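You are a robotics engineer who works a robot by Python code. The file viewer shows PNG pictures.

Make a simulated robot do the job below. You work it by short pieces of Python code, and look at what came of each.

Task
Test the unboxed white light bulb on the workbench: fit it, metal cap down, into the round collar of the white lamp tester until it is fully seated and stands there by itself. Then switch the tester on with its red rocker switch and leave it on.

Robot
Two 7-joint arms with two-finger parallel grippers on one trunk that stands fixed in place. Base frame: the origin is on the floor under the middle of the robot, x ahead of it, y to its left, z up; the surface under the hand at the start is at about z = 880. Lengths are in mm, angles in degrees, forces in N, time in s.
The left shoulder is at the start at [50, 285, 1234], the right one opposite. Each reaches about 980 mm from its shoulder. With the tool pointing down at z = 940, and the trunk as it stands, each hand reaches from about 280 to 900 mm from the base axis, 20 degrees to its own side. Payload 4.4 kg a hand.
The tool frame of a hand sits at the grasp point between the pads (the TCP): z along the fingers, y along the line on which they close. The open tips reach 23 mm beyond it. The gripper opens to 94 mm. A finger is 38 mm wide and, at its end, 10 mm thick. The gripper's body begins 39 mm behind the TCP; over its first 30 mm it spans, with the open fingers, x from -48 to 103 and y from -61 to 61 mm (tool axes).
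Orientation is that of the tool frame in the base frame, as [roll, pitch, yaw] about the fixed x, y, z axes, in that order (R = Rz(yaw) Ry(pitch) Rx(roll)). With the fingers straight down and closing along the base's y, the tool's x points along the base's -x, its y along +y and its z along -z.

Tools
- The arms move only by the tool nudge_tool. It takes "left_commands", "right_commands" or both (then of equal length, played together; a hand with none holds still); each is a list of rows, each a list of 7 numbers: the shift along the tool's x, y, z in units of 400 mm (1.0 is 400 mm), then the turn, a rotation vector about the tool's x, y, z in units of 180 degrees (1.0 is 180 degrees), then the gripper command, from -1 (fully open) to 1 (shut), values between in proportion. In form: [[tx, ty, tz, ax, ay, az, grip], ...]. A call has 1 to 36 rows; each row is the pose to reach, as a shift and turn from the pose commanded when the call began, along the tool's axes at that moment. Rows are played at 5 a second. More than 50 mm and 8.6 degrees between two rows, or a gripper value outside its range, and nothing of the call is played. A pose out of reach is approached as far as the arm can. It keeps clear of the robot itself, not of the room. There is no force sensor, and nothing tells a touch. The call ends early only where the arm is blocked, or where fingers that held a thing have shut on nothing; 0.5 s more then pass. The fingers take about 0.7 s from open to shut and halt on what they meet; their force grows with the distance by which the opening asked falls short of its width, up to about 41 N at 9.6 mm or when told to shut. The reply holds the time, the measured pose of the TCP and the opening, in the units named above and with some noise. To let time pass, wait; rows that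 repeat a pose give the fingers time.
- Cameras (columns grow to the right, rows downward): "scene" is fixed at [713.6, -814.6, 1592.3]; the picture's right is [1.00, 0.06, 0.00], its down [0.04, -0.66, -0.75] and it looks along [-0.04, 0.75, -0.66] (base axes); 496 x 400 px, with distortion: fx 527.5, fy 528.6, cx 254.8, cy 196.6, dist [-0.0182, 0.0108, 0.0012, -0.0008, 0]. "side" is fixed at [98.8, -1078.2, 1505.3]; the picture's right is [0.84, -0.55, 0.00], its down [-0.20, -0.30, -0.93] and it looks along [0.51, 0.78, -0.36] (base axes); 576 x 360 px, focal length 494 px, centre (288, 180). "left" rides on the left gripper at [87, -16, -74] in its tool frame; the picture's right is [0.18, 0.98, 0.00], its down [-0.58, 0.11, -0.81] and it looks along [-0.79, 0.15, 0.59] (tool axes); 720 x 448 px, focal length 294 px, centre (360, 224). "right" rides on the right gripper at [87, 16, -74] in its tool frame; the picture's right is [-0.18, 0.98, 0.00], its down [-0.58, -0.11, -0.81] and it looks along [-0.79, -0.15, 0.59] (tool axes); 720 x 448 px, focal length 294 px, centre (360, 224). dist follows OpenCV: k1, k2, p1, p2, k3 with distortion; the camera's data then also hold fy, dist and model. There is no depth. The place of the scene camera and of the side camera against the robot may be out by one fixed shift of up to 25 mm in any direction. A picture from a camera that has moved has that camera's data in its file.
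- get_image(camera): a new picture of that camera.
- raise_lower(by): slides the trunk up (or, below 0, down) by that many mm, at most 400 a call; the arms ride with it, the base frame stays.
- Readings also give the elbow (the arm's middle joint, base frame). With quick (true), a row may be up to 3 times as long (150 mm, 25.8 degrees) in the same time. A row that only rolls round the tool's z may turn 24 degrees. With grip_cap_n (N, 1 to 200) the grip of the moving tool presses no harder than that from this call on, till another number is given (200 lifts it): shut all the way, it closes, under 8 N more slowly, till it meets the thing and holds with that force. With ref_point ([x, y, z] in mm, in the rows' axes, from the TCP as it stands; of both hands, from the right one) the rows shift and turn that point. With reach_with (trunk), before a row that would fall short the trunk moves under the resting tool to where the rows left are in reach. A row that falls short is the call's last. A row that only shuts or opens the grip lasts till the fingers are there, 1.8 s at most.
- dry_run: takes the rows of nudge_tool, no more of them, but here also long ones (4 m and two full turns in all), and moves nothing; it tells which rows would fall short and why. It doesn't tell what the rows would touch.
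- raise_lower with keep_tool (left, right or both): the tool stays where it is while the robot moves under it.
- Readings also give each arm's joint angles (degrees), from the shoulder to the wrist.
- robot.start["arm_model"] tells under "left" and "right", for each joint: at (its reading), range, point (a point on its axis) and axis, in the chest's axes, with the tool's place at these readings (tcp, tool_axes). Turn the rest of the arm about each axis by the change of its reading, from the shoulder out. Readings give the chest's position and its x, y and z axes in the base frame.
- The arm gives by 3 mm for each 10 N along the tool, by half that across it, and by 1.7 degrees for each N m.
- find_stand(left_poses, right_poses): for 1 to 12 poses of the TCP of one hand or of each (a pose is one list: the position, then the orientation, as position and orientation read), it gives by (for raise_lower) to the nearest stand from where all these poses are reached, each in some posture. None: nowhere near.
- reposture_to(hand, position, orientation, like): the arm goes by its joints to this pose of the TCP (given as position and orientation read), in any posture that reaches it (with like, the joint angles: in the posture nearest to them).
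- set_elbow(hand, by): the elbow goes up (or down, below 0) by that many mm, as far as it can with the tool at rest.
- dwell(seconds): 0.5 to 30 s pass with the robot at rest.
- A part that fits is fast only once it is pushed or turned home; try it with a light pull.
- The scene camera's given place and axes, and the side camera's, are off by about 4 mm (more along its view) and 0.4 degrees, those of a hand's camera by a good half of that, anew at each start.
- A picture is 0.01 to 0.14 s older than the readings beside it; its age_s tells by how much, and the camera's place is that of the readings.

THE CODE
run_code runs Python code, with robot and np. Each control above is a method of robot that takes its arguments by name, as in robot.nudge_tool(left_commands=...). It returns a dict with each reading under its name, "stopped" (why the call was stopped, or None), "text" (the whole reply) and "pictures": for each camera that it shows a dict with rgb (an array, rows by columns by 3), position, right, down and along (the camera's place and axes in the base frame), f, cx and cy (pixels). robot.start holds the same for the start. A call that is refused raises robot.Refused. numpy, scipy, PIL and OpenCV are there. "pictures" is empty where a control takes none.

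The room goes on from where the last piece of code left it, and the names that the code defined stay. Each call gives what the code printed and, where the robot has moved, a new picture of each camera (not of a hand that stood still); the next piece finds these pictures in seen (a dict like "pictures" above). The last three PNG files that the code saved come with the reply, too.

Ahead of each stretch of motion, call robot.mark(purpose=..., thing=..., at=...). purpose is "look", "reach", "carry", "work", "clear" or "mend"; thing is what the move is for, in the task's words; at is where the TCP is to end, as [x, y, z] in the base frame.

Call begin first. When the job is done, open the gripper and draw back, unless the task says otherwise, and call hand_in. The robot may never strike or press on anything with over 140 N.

Request:
begin()

```text
The code runs in /workdir/runs/start0.
clock: 0.0
left_position: [589.9, 15.9, 1179.9]
left_orientation: [180.0, 0.0, 180.0]
left_grip_width: 93.9
left_joint angles: [92.7, 16.5, -78.6, 89.2, -87.6, 102.1, -106.8]
left_elbow: [459.2, 388.8, 1255.0]
right_position: [521.4, -477.5, 1256.1]
right_orientation: [180.0, 0.0, -179.9]
right_grip_width: 93.8
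right_joint angles: [-19.3, 126.1, 21.6, 103.0, 122.8, -81.3, 23.4]
right_elbow: [150.7, -620.8, 1468.2]
trunk travel left (down, up): [-314.0, 250.0]
chest position: [1.0, 0.3, 1233.7]
chest axes: [[1.0, 0.0, 0.0], [0.0, 1.0, 0.0], [0.0, 0.0, 1.0]]
at 0 s; pictures: scene, right, left, side
```

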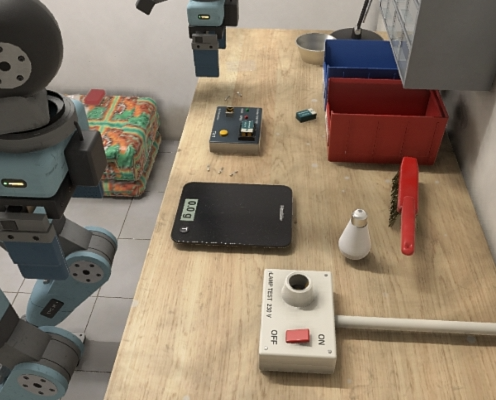

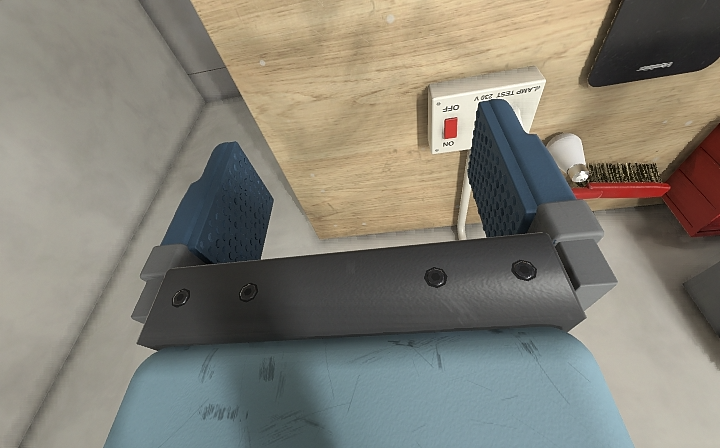

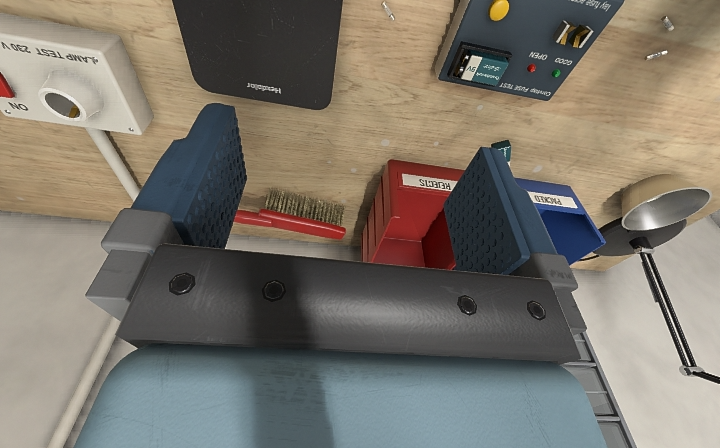

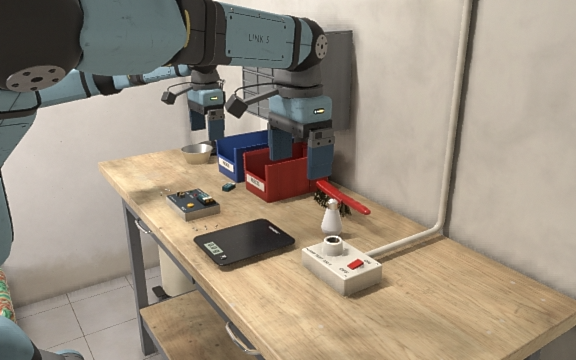

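```python
import numpy as np, cv2
from PIL import Image
S=robot.start
print(S.keys())
for k,v in S.items():
    if k not in('pictures',): print(k,v)
P=S['pictures']
for k,p in P.items():
    print(k,{a:b for a,b in p.items() if a!='rgb'})
def crop(p,x0,y0,x1,y1,s,name):
    im=Image.fromarray(np.asarray(p['rgb']).astype(np.uint8)).crop((x0,y0,x1,y1)).resize(((x1-x0)*s,(y1-y0)*s),Image.BICUBIC)
    im.save(name)
crop(P['scene'],240,180,440,390,5,'a.png')
crop(P['side'],280,170,420,310,7,'b.png')
crop(P['right'],410,50,690,230,4,'c.png')
```

```text
dict_keys(['stopped', 'text', 'clock', 'left_position', 'left_orientation', 'left_grip_width', 'left_joint angles', 'left_elbow', 'right_position', 'right_orientation', 'right_grip_width', 'right_joint angles', 'right_elbow', 'trunk travel left (down, up)', 'chest position', 'chest axes', 'pictures', 'arm_model'])
stopped None
text clock: 0.0
left_position: [589.9, 15.9, 1179.9]
left_orientation: [180.0, 0.0, 180.0]
left_grip_width: 93.9
left_joint angles: [92.7, 16.5, -78.6, 89.2, -87.6, 102.1, -106.8]
left_elbow: [459.2, 388.8, 1255.0]
right_position: [521.4, -477.5, 1256.1]
right_orientation: [180.0, 0.0, -179.9]
right_grip_width: 93.8
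right_joint angles: [-19.3, 126.1, 21.6, 103.0, 122.8, -81.3, 23.4]
right_elbow: [150.7, -620.8, 1468.2]
trunk travel left (down, up): [-314.0, 250.0]
chest position: [1.0, 0.3, 1233.7]
chest axes: [[1.0, 0.0, 0.0], [0.0, 1.0, 0.0], [0.0, 0.0, 1.0]]
clock 0.0
left_position [589.9, 15.9, 1179.9]
left_orientation [180.0, 0.0, 180.0]
left_grip_width 93.9
left_joint angles [92.7, 16.5, -78.6, 89.2, -87.6, 102.1, -106.8]
left_elbow [459.2, 388.8, 1255.0]
right_position [521.4, -477.5, 1256.1]
right_orientation [180.0, 0.0, -179.9]
right_grip_width 93.8
right_joint angles [-19.3, 126.1, 21.6, 103.0, 122.8, -81.3, 23.4]
right_elbow [150.7, -620.8, 1468.2]
trunk travel left (down, up) [-314.0, 250.0]
chest position [1.0, 0.3, 1233.7]
chest axes [[1.0, 0.0, 0.0], [0.0, 1.0, 0.0], [0.0, 0.0, 1.0]]
arm_model {'left': {'at': [92.66, 16.51, -78.64, 89.23, -87.56, 102.14, -106.76], 'range': [[-66.0, 170.0], [-23.0, 147.0], [-147.0, 147.0], [2.0, 144.0], [-164.0, 164.0], [-115.0, 115.0], [-172.0, 172.0]], 'point': [[50.0, 209.4, 0.0], [50.0, 285.0, 0.0], [170.7, 320.8, 5.6], [457.6, 385.6, 22.9], [512.8, 271.7, 50.6], [589.6, 17.1, 107.8], [589.6, 17.1, 52.8]], 'axis': [[0.0, -1.0, 0.0], [-0.0464, 0.0, 0.9989], [-0.9577, -0.2843, -0.0444], [0.1014, -0.1889, -0.9768], [-0.2822, 0.936, -0.2103], [0.9574, 0.2886, 0.0], [0.0, 0.0, 1.0]], 'slides': [False, False, False, False, False, False, False], 'tcp': [589.6, 17.1, -54.2], 'tool_axes': [[-1.0, -0.0002, 0.0], [-0.0002, 1.0, 0.0], [0.0, 0.0, -1.0]]}, 'right': {'at': [-19.28, 126.08, 21.6, 103.01, 122.81, -81.34, 23.43], 'range': [[-66.0, 170.0], [-23.0, 147.0], [-147.0, 147.0], [2.0, 144.0], [-164.0, 164.0], [-115.0, 115.0], [-172.0, 172.0]], 'point': [[50.0, -209.4, 0.0], [50.0, -285.0, 0.0], [74.5, -386.8, 70.0], [151.2, -620.1, 232.9],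 [275.4, -584.6, 224.4], [522.2, -477.6, 183.4], [522.2, -477.6, 128.4]], 'axis': [[0.0, -1.0, 0.0], [-0.9439, 0.0, 0.3301], [0.1944, -0.8082, 0.5558], [-0.0994, 0.5475, 0.8309], [0.9071, 0.3931, -0.1505], [0.3977, -0.9175, 0.0001], [0.0001, 0.0, -1.0]], 'slides': [False, False, False, False, False, False, False], 'tcp': [522.2, -477.6, 21.4], 'tool_axes': [[-1.0, -0.0001, -0.0001], [-0.0001, 1.0, 0.0], [0.0001, 0.0, -1.0]]}}
scene {'position': array([ 713.6, -814.6, 1592.3]), 'right': array([0.9983, 0.0589, 0.    ]), 'down': array([ 0.0387, -0.6558, -0.7539]), 'along': array([-0.0444,  0.7526, -0.6569]), 'f': 527.5, 'cx': 254.8, 'cy': 196.6, 'fy': 528.6, 'dist': array([-0.0182,  0.0108,  0.0012, -0.0008,  0.    ]), 'model': 'radial', 'age_s': 0.087}
right {'position': array([ 434.5, -459.7, 1330.6]), 'right': array([0.1839, 0.9829, 0.0017]), 'down': array([ 0.5826, -0.1103,  0.8052]), 'along': array([ 0.7917, -0.1471, -0.593 ]), 'f': 294.1, 'cx': 360.0, 'cy': 224.0, 'age_s': 0.036}
left {'position': array([ 502.8,    1.4, 1253.9]), 'right': array([-1.835e-01,  9.830e-01, -2.000e-04]), 'down': array([0.583 , 0.109 , 0.8052]), 'along': array([ 0.7915,  0.1477, -0.5931]), 'f': 294.1, 'cx': 360.0, 'cy': 224.0, 'age_s': 0.033}
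side {'position': array([   98.8, -1078.2,  1505.3]), 'right': array([ 0.8358, -0.5491,  0.    ]), 'down': array([-0.1971, -0.3   , -0.9334]), 'along': array([ 0.5125,  0.7801, -0.3589]), 'f': 494.5, 'cx': 288.0, 'cy': 180.0, 'age_s': 0.071}
at 0 s; pictures: a.png, b.png, c.png
```

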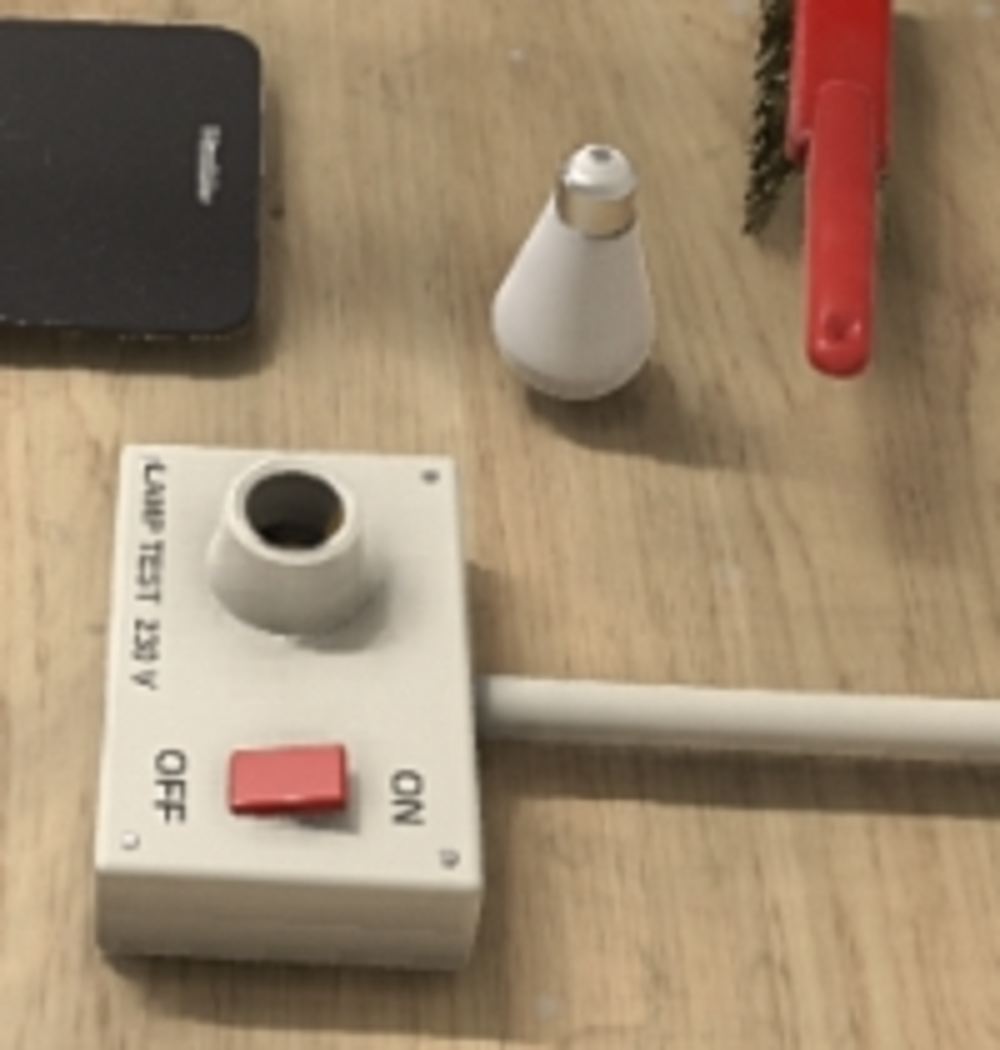

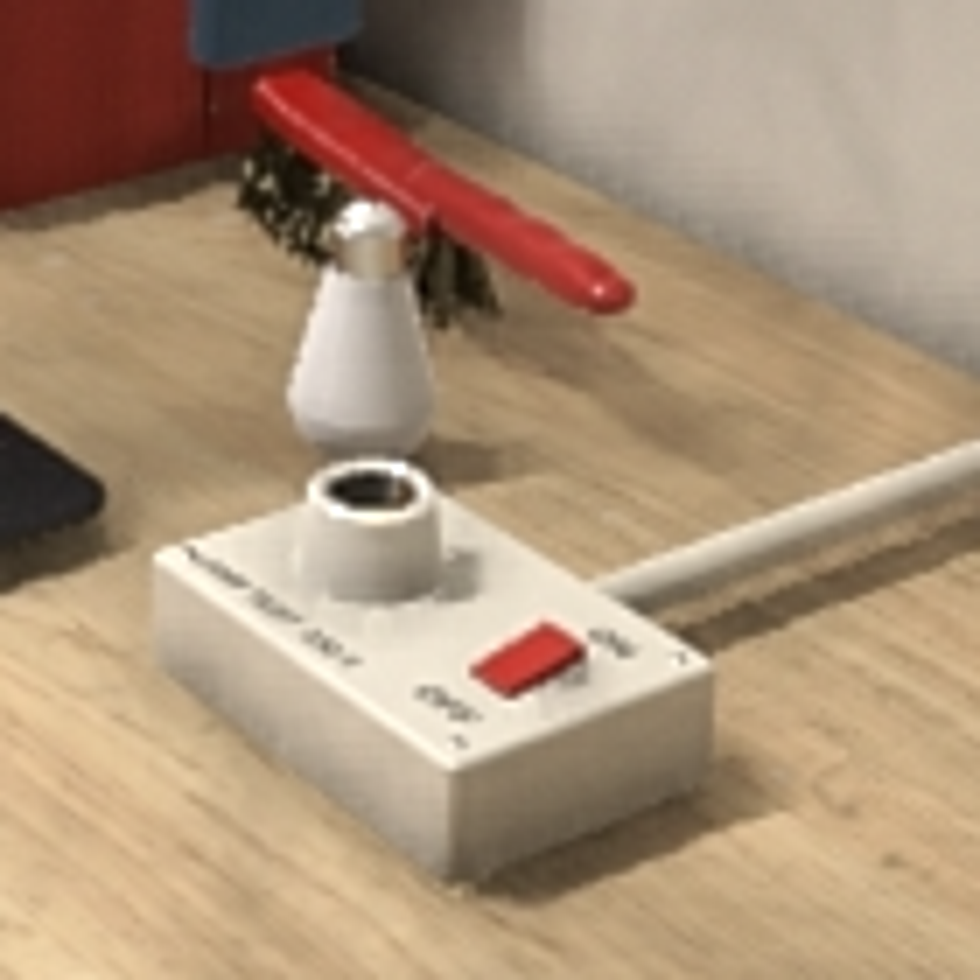

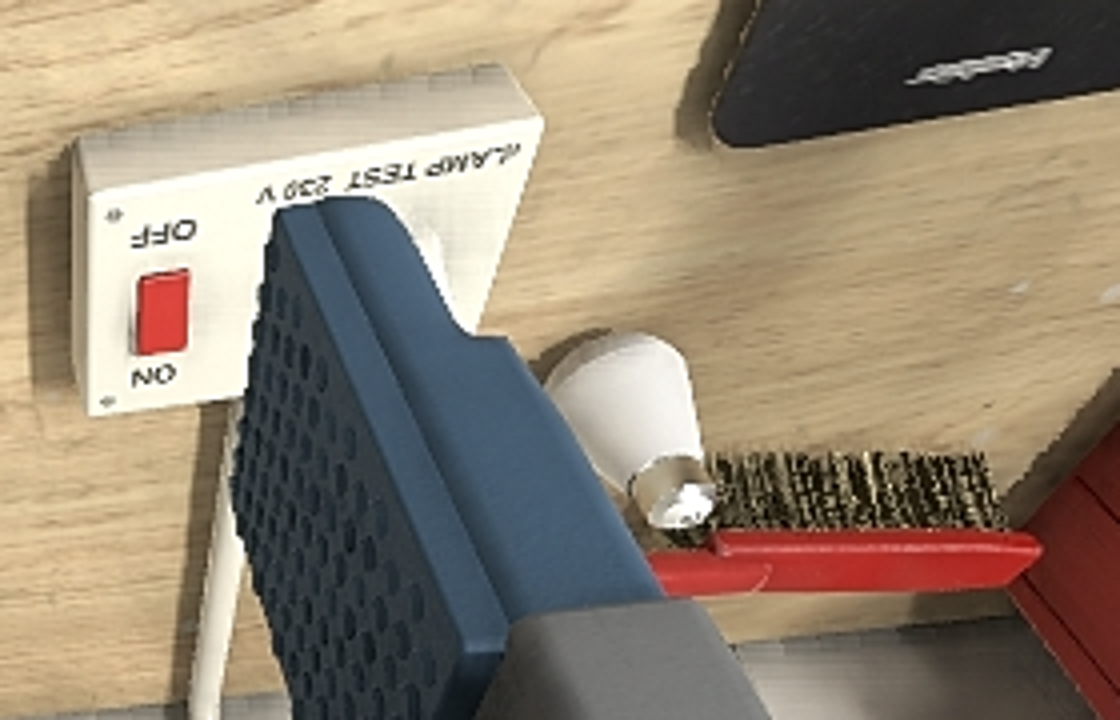

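```python
from scipy.spatial.transform import Rotation as Rot
from scipy.optimize import least_squares
def ray(p,u,v):
    fx=p['f']; fy=p.get('fy',fx)
    if 'dist' in p and p['dist'] is not None:
        K=np.array([[fx,0,p['cx']],[0,fy,p['cy']],[0,0,1]])
        x,y=cv2.undistortPoints(np.array([[[u,v]]],float),K,np.array(p['dist'],float))[0,0]
    else:
        x=(u-p['cx'])/fx; y=(v-p['cy'])/fy
    d=np.array(p['right'])*x+np.array(p['down'])*y+np.array(p['along'])
    return np.array(p['position'],float),d/np.linalg.norm(d)
def proj(p,X):
    X=np.atleast_2d(np.array(X,float))-np.array(p['position'])
    z=X@np.array(p['along']); x=X@np.array(p['right'])/z; y=X@np.array(p['down'])/z
    fx=p['f']; fy=p.get('fy',fx)
    if 'dist' in p and p['dist'] is not None:
        k1,k2,p1,p2,k3=p['dist']; r2=x*x+y*y; q=1+k1*r2+k2*r2**2+k3*r2**3
        x,y=x*q+2*p1*x*y+p2*(r2+2*x*x), y*q+p1*(r2+2*y*y)+2*p2*x*y
    return np.stack([fx*x+p['cx'],fy*y+p['cy']],1)
def tri(obs):
    A=np.zeros((3,3));b=np.zeros(3);rs=[]
    for p,u,v in obs:
        o,d=ray(p,u,v);M=np.eye(3)-np.outer(d,d);A+=M;b+=M@o;rs.append((o,d))
    X=np.linalg.solve(A,b)
    return X.round(1),[round(float(np.linalg.norm(np.cross(X-o,d))),1) for o,d in rs]
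def onz(p,u,v,z):
    o,d=ray(p,u,v);return (o+d*(z-o[2])/d[2]).round(1)
A=lambda x,y:(P['scene'],240+x/5-.5,180+y/5-.5)
B=lambda x,y:(P['side'],280+x/7-.5,170+y/7-.5)
C=lambda x,y:(P['right'],410+x/4-.5,50+y/4-.5)
print('captip',tri([A(600,153),B(369,203)]),tri([A(600,153),B(369,203),C(690,517)]))
print('collar',tri([A(294,508),B(372,489)]),tri([A(294,508),B(372,489),(P['left'],62,105)]))
print('corner OFF near',tri([A(97,868),B(453,768)]),tri([A(97,868),B(453,768),C(91,194)]))
print('corner ON near',tri([A(481,886),B(711,661)]),tri([A(481,886),B(711,661),C(89,415)]))
print('corner lamp',tri([A(124,446),B(156,553)]),tri([A(124,446),B(156,553),C(543,119)]))
print('switch',tri([A(289,775),B(528,655)]),tri([A(289,775),B(528,655),C(163,312)]))
crop(P['left'],0,0,180,160,6,'a.png')
crop(P['scene'],0,0,496,400,2,'b.png')
crop(P['side'],0,0,576,360,2,'c.png')
```

```text
captip (array([ 850., -149.,  994.]), [2.9, 2.9]) (array([ 845.8, -156.8,  992.6]), [5.8, 7.6, 11.5])
collar (array([ 748.3, -282.4,  962.5]), [3.0, 3.0]) (array([ 745.3, -283.9,  962. ]), [4.3, 4.0, 5.5])
corner OFF near (array([ 693.6, -393. ,  933. ]), [2.8, 2.8]) (array([ 690.2, -396.2,  933.1]), [4.6, 4.4, 6.4])
corner ON near (array([ 802.1, -391.3,  933.1]), [4.0, 4.0]) (array([ 798. , -394.7,  931.9]), [5.6, 6.5, 8.6])
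corner lamp (array([ 694.1, -234.9,  933.1]), [2.8, 2.8]) (array([ 690.5, -241.4,  934.3]), [5.1, 5.2, 7.8])
switch (array([ 747.9, -363.6,  939.9]), [2.8, 2.8]) (array([ 743.7, -367.7,  939.5]), [5.3, 5.3, 8.4])
at 0 s; pictures: a.png, b.png, c.png
```

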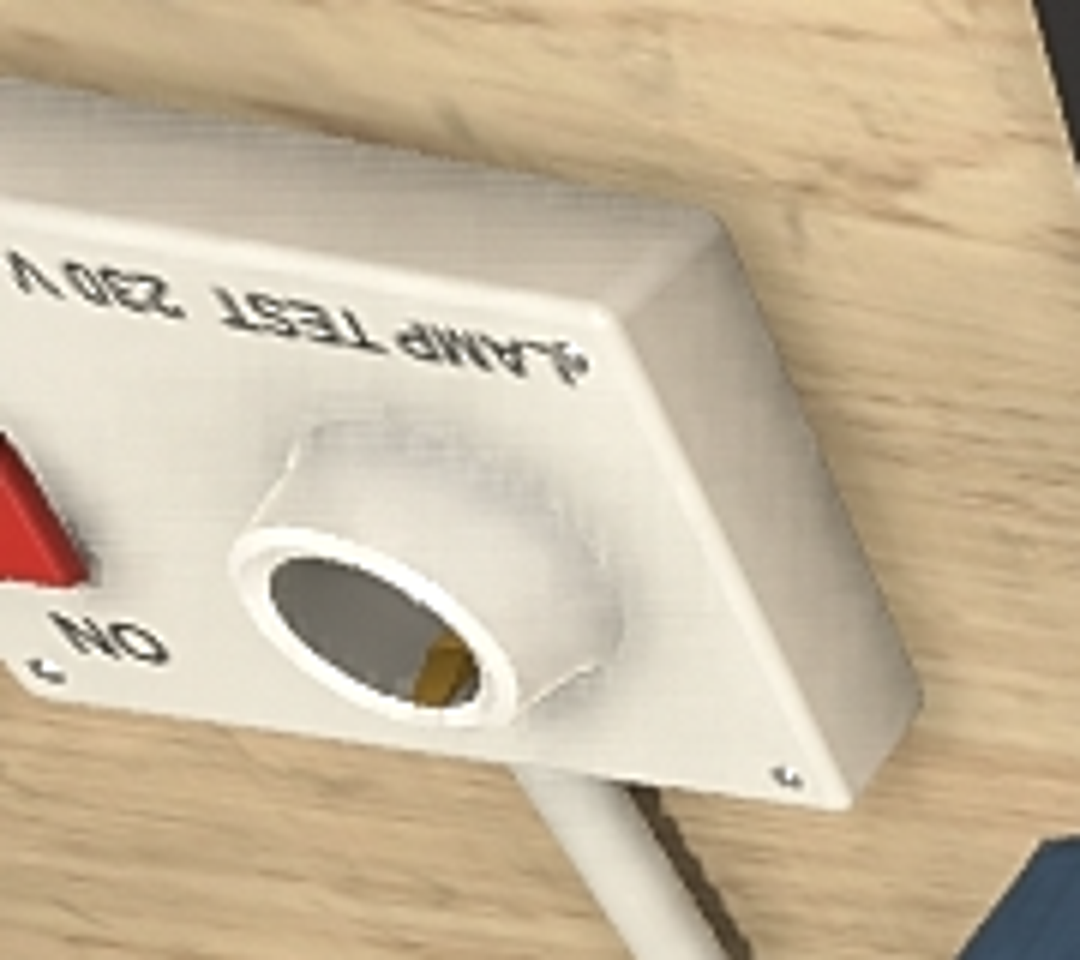

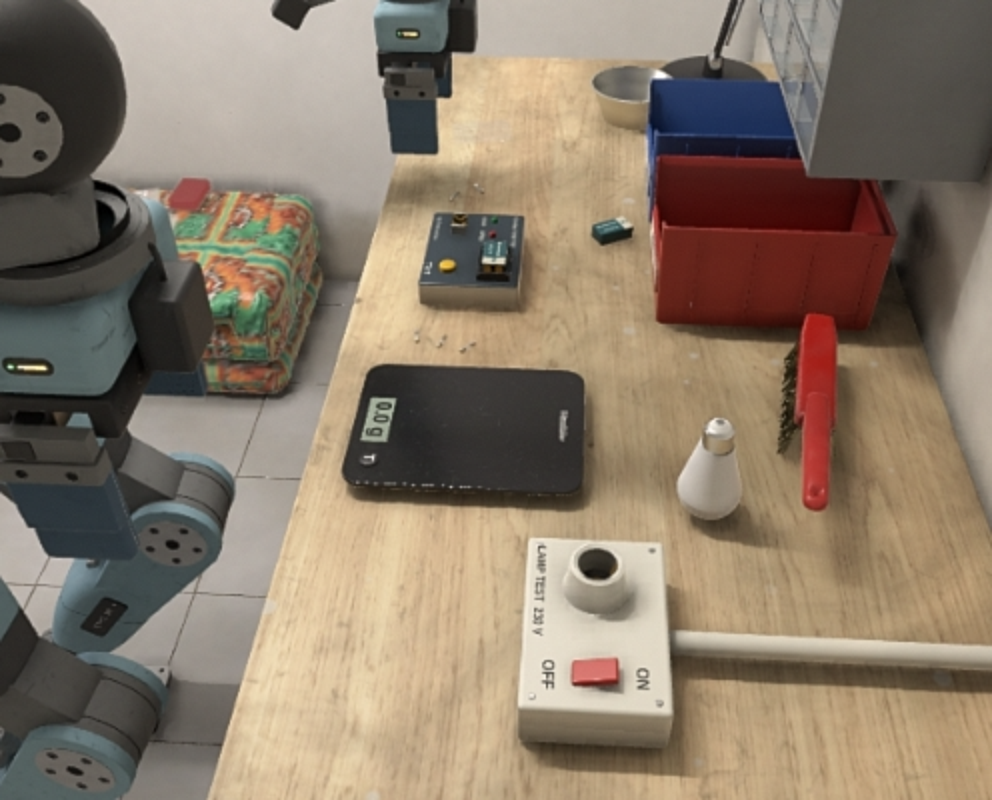

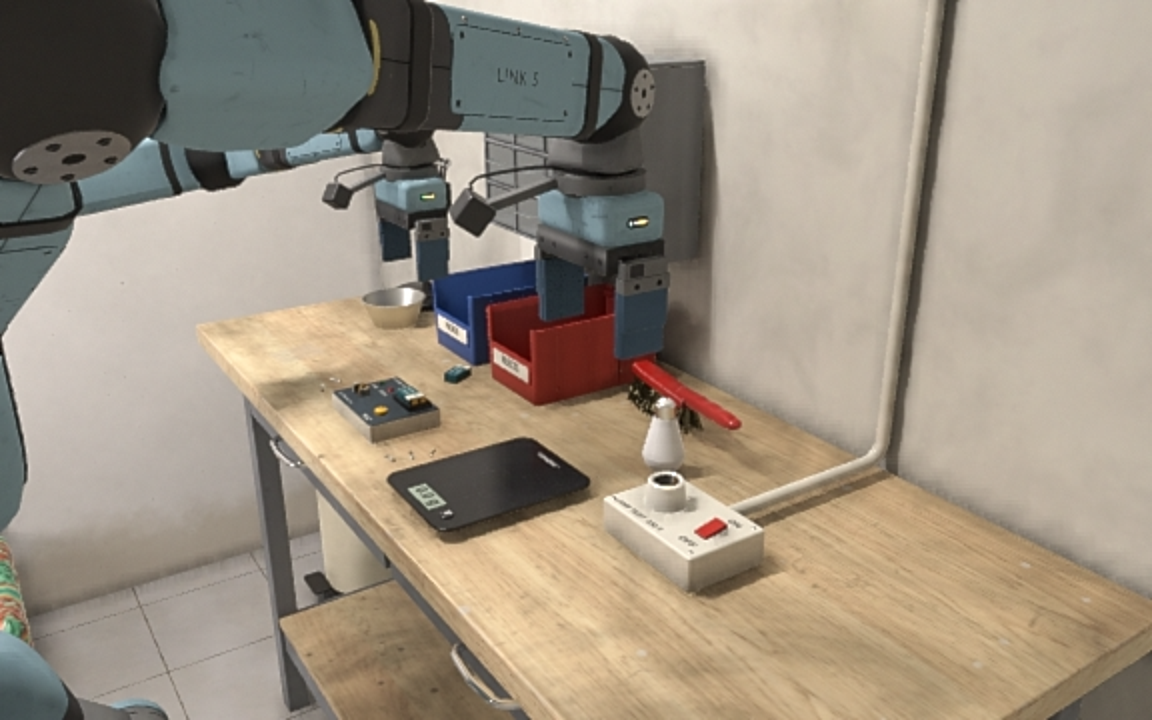

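```python
def grab(cam,n=4):
    ims=[];ps=[]
    for i in range(n):
        r=robot.get_image(camera=cam);p=r['pictures'][cam];ims.append(np.asarray(p['rgb'],float));ps.append(p)
    q=dict(ps[-1]);q['rgb']=np.mean(ims,0)
    for k in('position','right','down','along'): q[k]=np.mean([p[k] for p in ps],0)
    return q
P0={c:grab(c,5) for c in('scene','side','left','right')}
for c in P0: print(c,{a:b for a,b in P0[c].items() if a!='rgb'})
r=robot.get_image(camera='scene');print(r['text'])
from PIL import ImageDraw
def gcrop(p,x0,y0,x1,y1,s,name,pts=None,step=10,lines=None,gain=1):
    im=Image.fromarray(np.clip(np.asarray(p['rgb'])*gain,0,255).astype(np.uint8)).crop((x0,y0,x1,y1)).resize(((x1-x0)*s,(y1-y0)*s),Image.BICUBIC)
    d=ImageDraw.Draw(im)
    f=lambda u,v:((u-x0+.5)*s,(v-y0+.5)*s)
    if pts is not None:
        for u,v in pts:
            a,b=f(u,v);d.ellipse((a-1.5,b-1.5,a+1.5,b+1.5),fill=(0,255,0))
    if lines is not None:
        for L in lines: d.line([f(u,v) for u,v in L],fill=(0,255,255))
    im.save(name)
gcrop(P0['right'],400,0,720,240,4,'a.png')
gcrop(P0['left'],0,0,400,260,3,'b.png')
gcrop(P0['scene'],160,140,440,390,4,'c.png')
```

```text
scene {'position': array([ 713.6, -814.6, 1592.3]), 'right': array([0.9983, 0.0589, 0.    ]), 'down': array([ 0.0387, -0.6558, -0.7539]), 'along': array([-0.0444,  0.7526, -0.6569]), 'f': 527.5, 'cx': 254.8, 'cy': 196.6, 'fy': 528.6, 'dist': array([-0.0182,  0.0108,  0.0012, -0.0008,  0.    ]), 'model': 'radial', 'age_s': 0.087}
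side {'position': array([   98.8, -1078.2,  1505.3]), 'right': array([ 0.8358, -0.5491,  0.    ]), 'down': array([-0.1971, -0.3   , -0.9334]), 'along': array([ 0.5125,  0.7801, -0.3589]), 'f': 494.5, 'cx': 288.0, 'cy': 180.0, 'age_s': 0.071}
left {'position': array([ 502.8,    1.4, 1253.9]), 'right': array([-1.835e-01,  9.830e-01, -2.000e-04]), 'down': array([0.583 , 0.109 , 0.8052]), 'along': array([ 0.7915,  0.1477, -0.5931]), 'f': 294.1, 'cx': 360.0, 'cy': 224.0, 'age_s': 0.033}
right {'position': array([ 434.5, -459.7, 1330.6]), 'right': array([0.1839, 0.9829, 0.0017]), 'down': array([ 0.5826, -0.1103,  0.8052]), 'along': array([ 0.7917, -0.1471, -0.593 ]), 'f': 294.1, 'cx': 360.0, 'cy': 224.0, 'age_s': 0.036}
taken
at 0 s; pictures: a.png, b.png, c.png
```

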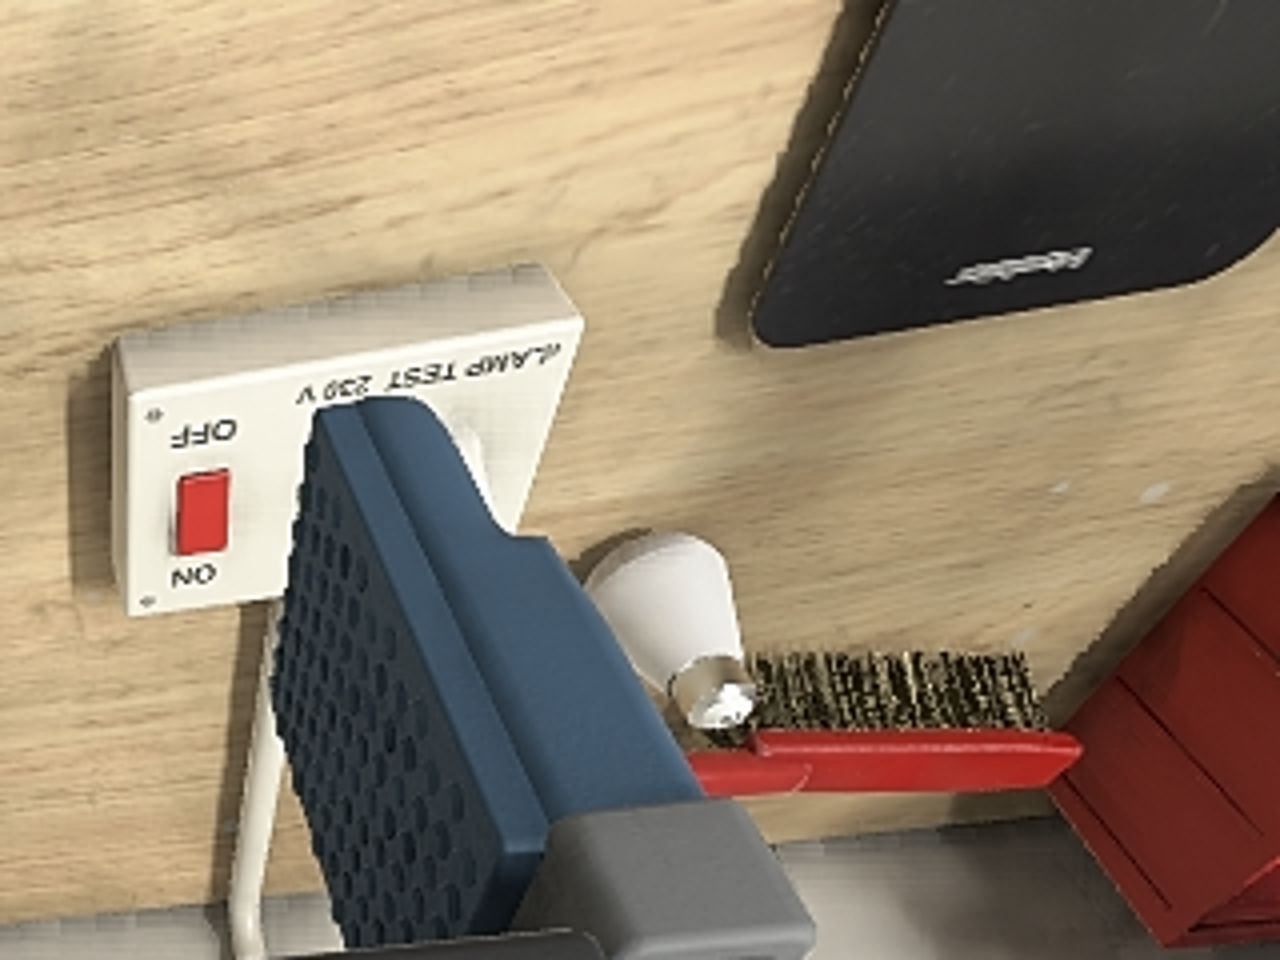

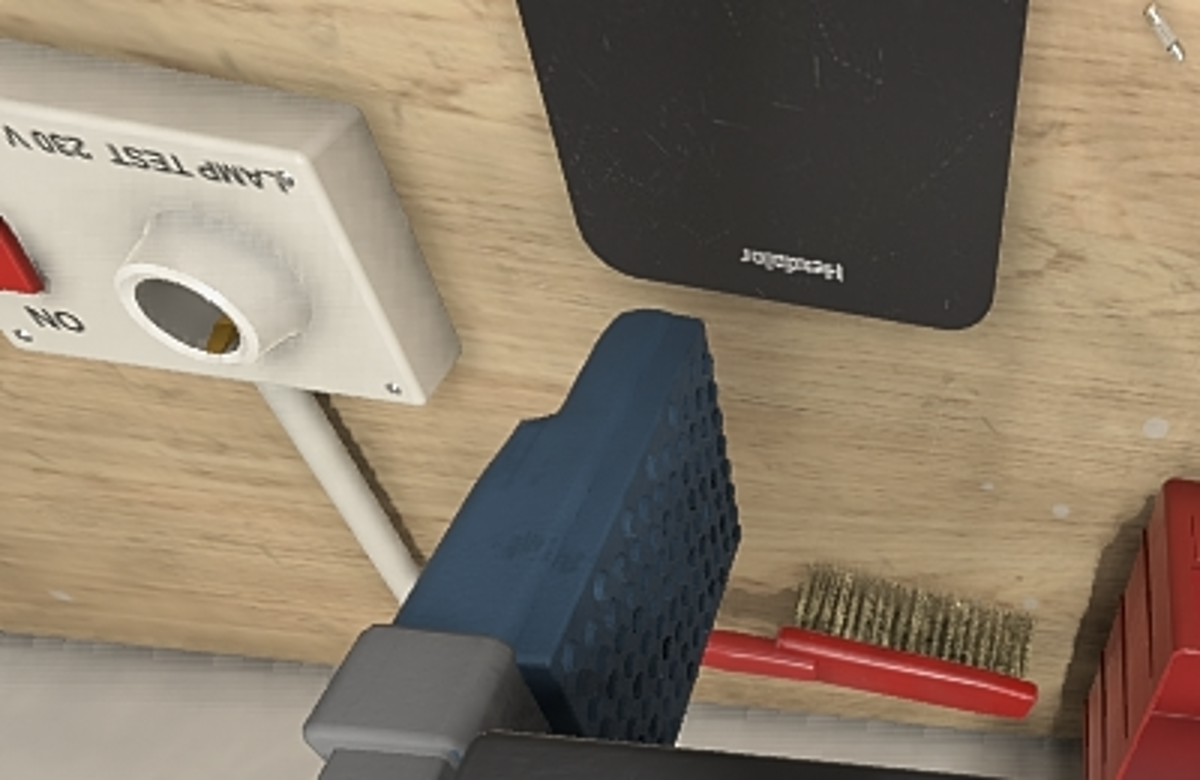

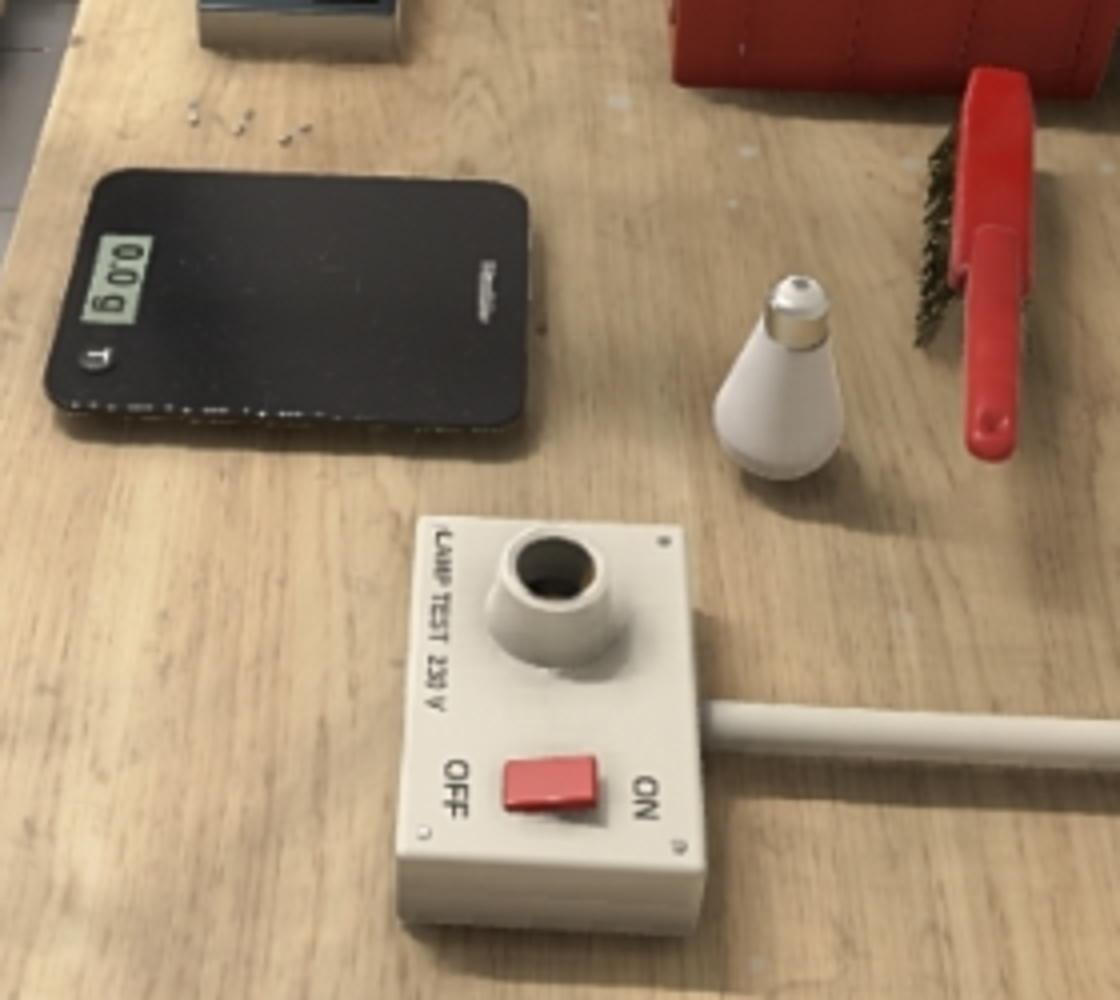

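```python
Rr=lambda x,y:('right',400+x/4-.5,y/4-.5)
Ll=lambda x,y:('left',x/3-.5,y/3-.5)
Sc=lambda x,y:('scene',160+x/4-.5,140+y/4-.5)
Sd=lambda x,y:('side',280+x/7-.5,170+y/7-.5)
OBS={
'screw_off':[Rr(154,414),Sc(424,833),Sd(461,742)],
'screw_on':[Rr(148,601),Sc(679,847),Ll(23,335),Sd(681,658)],
'screw_far':[Sc(664,541),Ll(393,388)],
'c_lamp':[Rr(583,319),Sc(418,517),Ll(302,155),Sd(156,553)],
'c_off':[Rr(131,394),Sc(397,854),Sd(453,768)],
'c_on':[Rr(129,616),Sc(706,869),Sd(711,661)],
'c_far':[Sc(684,525),Ll(424,404)],
'spot1':[Rr(1155,492),Sc(748,152),Ll(1061,511)],
'spot2':[Rr(1059,488),Sc(733,204),Ll(988,487)],
'spot3':[Sc(620,102),Ll(1155,428)],
'logo':[Rr(1020,266),Sc(486,291),Ll(792,265)],
'captip':[Rr(731,717),Sc(800,283),Sd(369,203)],
'collar':[Sc(555,566),Ll(187,316),Sd(372,489)],
'switch':[Rr(203,512),Sc(551,781),Sd(528,655)],
'brush_end':[Sc(990,450),Sd(622,297)],
'brush_head':[Sc(1000,72),Sd(282,78),],
}
def adj(p,t,r):
    q=dict(p);R=Rot.from_rotvec(np.radians(r)).as_matrix()
    q['position']=np.array(p['position'])+t
    for k in('right','down','along'):q[k]=R@np.array(p[k])
    return q
names=list(OBS);cams=['scene','side','left','right']
X0=[tri([(P0[c],u,v) for c,u,v in OBS[n]])[0] for n in names]
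def unpack(x):
    sh=x[:3];cs={}
    for i,c in enumerate(cams):
        t=x[3+6*i:6+6*i];r=x[6+6*i:9+6*i]
        cs[c]=adj(P0[c],t+(sh if i<2 else 0),r)
    return cs,x[27:].reshape(-1,3)
def res(x):
    cs,X=unpack(x);o=[]
    for n,Xi in zip(names,X):
        for c,u,v in OBS[n]: o+=list((proj(cs[c],Xi)[0]-[u,v])/0.4)
    o+=list(x[:3]/14)
    for i in range(4):
        o+=list(x[3+6*i:6+6*i]/(3 if i<2 else 1.5));o+=list(x[6+6*i:9+6*i]/(.3 if i<2 else .17))
    zs=[X[names.index(n)][2] for n in('spot1','spot2','spot3')];o+=list((np.array(zs)-np.mean(zs))/.2)
    zs=[X[names.index(n)][2] for n in('screw_off','screw_on','screw_far')];o+=list((np.array(zs)-np.mean(zs))/.2)
    return np.array(o)
sol=least_squares(res,np.r_[np.zeros(27),np.ravel(X0)],loss='soft_l1')
CS,X=unpack(sol.x);print(sol.x[:27].round(2),sol.cost)
for n,Xi in zip(names,X):print(n,Xi.round(1),[ (proj(CS[c],Xi)[0]-[u,v]).round(1).tolist() for c,u,v in OBS[n]])
```

```text
[ 2.000e-01  3.490e+00 -1.925e+01 -8.600e-01 -9.000e-02 -1.640e+00
  1.000e-02  1.400e-01  9.000e-02  8.700e-01  2.500e-01  9.700e-01
 -9.000e-02 -4.000e-02 -3.300e-01 -2.000e-01  4.500e-01 -3.100e-01
  7.000e-02  3.000e-02  1.000e-02  1.900e-01 -4.900e-01  4.500e-01
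 -2.000e-02 -1.100e-01  0.000e+00] 7.694426937868381
screw_off [ 701.1 -390.2  922.9] [[-0.1, 0.0], [0.1, -0.0], [-0.2, -0.1]]
screw_on [ 790.8 -390.5  922.9] [[-0.2, -0.1], [0.2, -0.1], [0.0, -0.1], [-0.1, -0.1]]
screw_far [ 791.  -251.   922.9] [[0.1, -0.0], [0.0, -0.1]]
c_lamp [ 692.7 -242.1  921.4] [[-0.2, -0.2], [0.5, -0.3], [-0.1, 0.0], [-0.2, 0.1]]
c_off [ 692.  -398.3  921.5] [[-0.0, -0.1], [0.0, 0.1], [0.0, -0.2]]
c_on [ 799.5 -397.8  921.6] [[0.1, 0.1], [-0.2, -0.1], [0.7, 0.3]]
c_far [ 798.9 -241.8  922.1] [[-0.3, 0.2], [0.1, 0.2]]
spot1 [850.8  55.4 878.1] [[-0.0, -0.0], [0.0, -0.1], [0.0, -0.0]]
spot2 [840.5  12.3 878.1] [[0.1, -0.1], [0.2, 0.1], [-0.1, -0.0]]
spot3 [784.7  93.9 878.1] [[-0.2, 0.0], [-0.0, 0.1]]
logo [716.4 -80.6 897.9] [[-0.1, 0.2], [-0.0, -0.1], [0.1, -0.1]]
captip [ 845.  -161.7  983.5] [[0.1, 0.2], [-0.1, 0.1], [0.0, 0.1]]
collar [ 745.6 -290.6  951.7] [[-0.1, 0.0], [0.0, 0.0], [0.1, -0.1]]
switch [ 745.3 -370.1  928.2] [[0.2, 0.2], [-0.1, 0.2], [-0.0, 0.1]]
brush_end [ 920.5 -218.2  948.6] [[0.0, 0.1], [-0.1, -0.1]]
brush_head [970.2  54.6 936.1] [[-0.0, -0.1], [0.1, 0.2]]
at 0 s; pictures: none, as the robot has not moved
```

```python
def circle(c,r,ax=(0,0,1),n=48):
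    ax=np.array(ax,float);ax/=np.linalg.norm(ax)
    a=np.cross(ax,[1,0,0] if abs(ax[0])<.9 else [0,1,0]);a/=np.linalg.norm(a);b=np.cross(ax,a)
    t=np.linspace(0,2*np.pi,n+1)[:,None]
    return np.array(c)+r*(np.cos(t)*a+np.sin(t)*b)
bx,by,zt=845,-161.7,878.1
prof=[(0,8),(8,20),(27,27.5),(33,27),(78,14),(80,13),(97,13),(104,7)]
def multi(items,name):
    ims=[]
    for p,box,s,lines in items:
        gcrop(p,*box,s,'/tmp/t.png',lines=lines);ims.append(Image.open('/tmp/t.png').copy())
    W=sum(i.width for i in ims);H=max(i.height for i in ims);o=Image.new('RGB',(W,H));x=0
    for i in ims:o.paste(i,(x,0));x+=i.width
    o.save(name)
boxes={'scene':(330,200,380,270),'side':(312,192,352,242),'right':(540,125,600,190)}
sc={'scene':10,'side':13,'right':10}
multi([(CS[c],boxes[c],sc[c],[proj(CS[c],circle([bx,by,zt+h],r)) for h,r in prof]) for c in boxes],'a.png')
multi([(CS[c],boxes[c],sc[c],None) for c in boxes],'b.png')
bb={'scene':(275,265,325,315),'side':(315,228,355,262),'left':(30,60,110,130)}
multi([(CS[c],bb[c],s,[proj(CS[c],circle([745.6,-290.6,z],r)) for z,r in[(951.7,14.5),(951.7,20),(922.9,25)]]) for c,s in zip(bb,(10,12,7))],'c.png')
```

```text
at 0 s; pictures: b.png, t.png, c.png
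```

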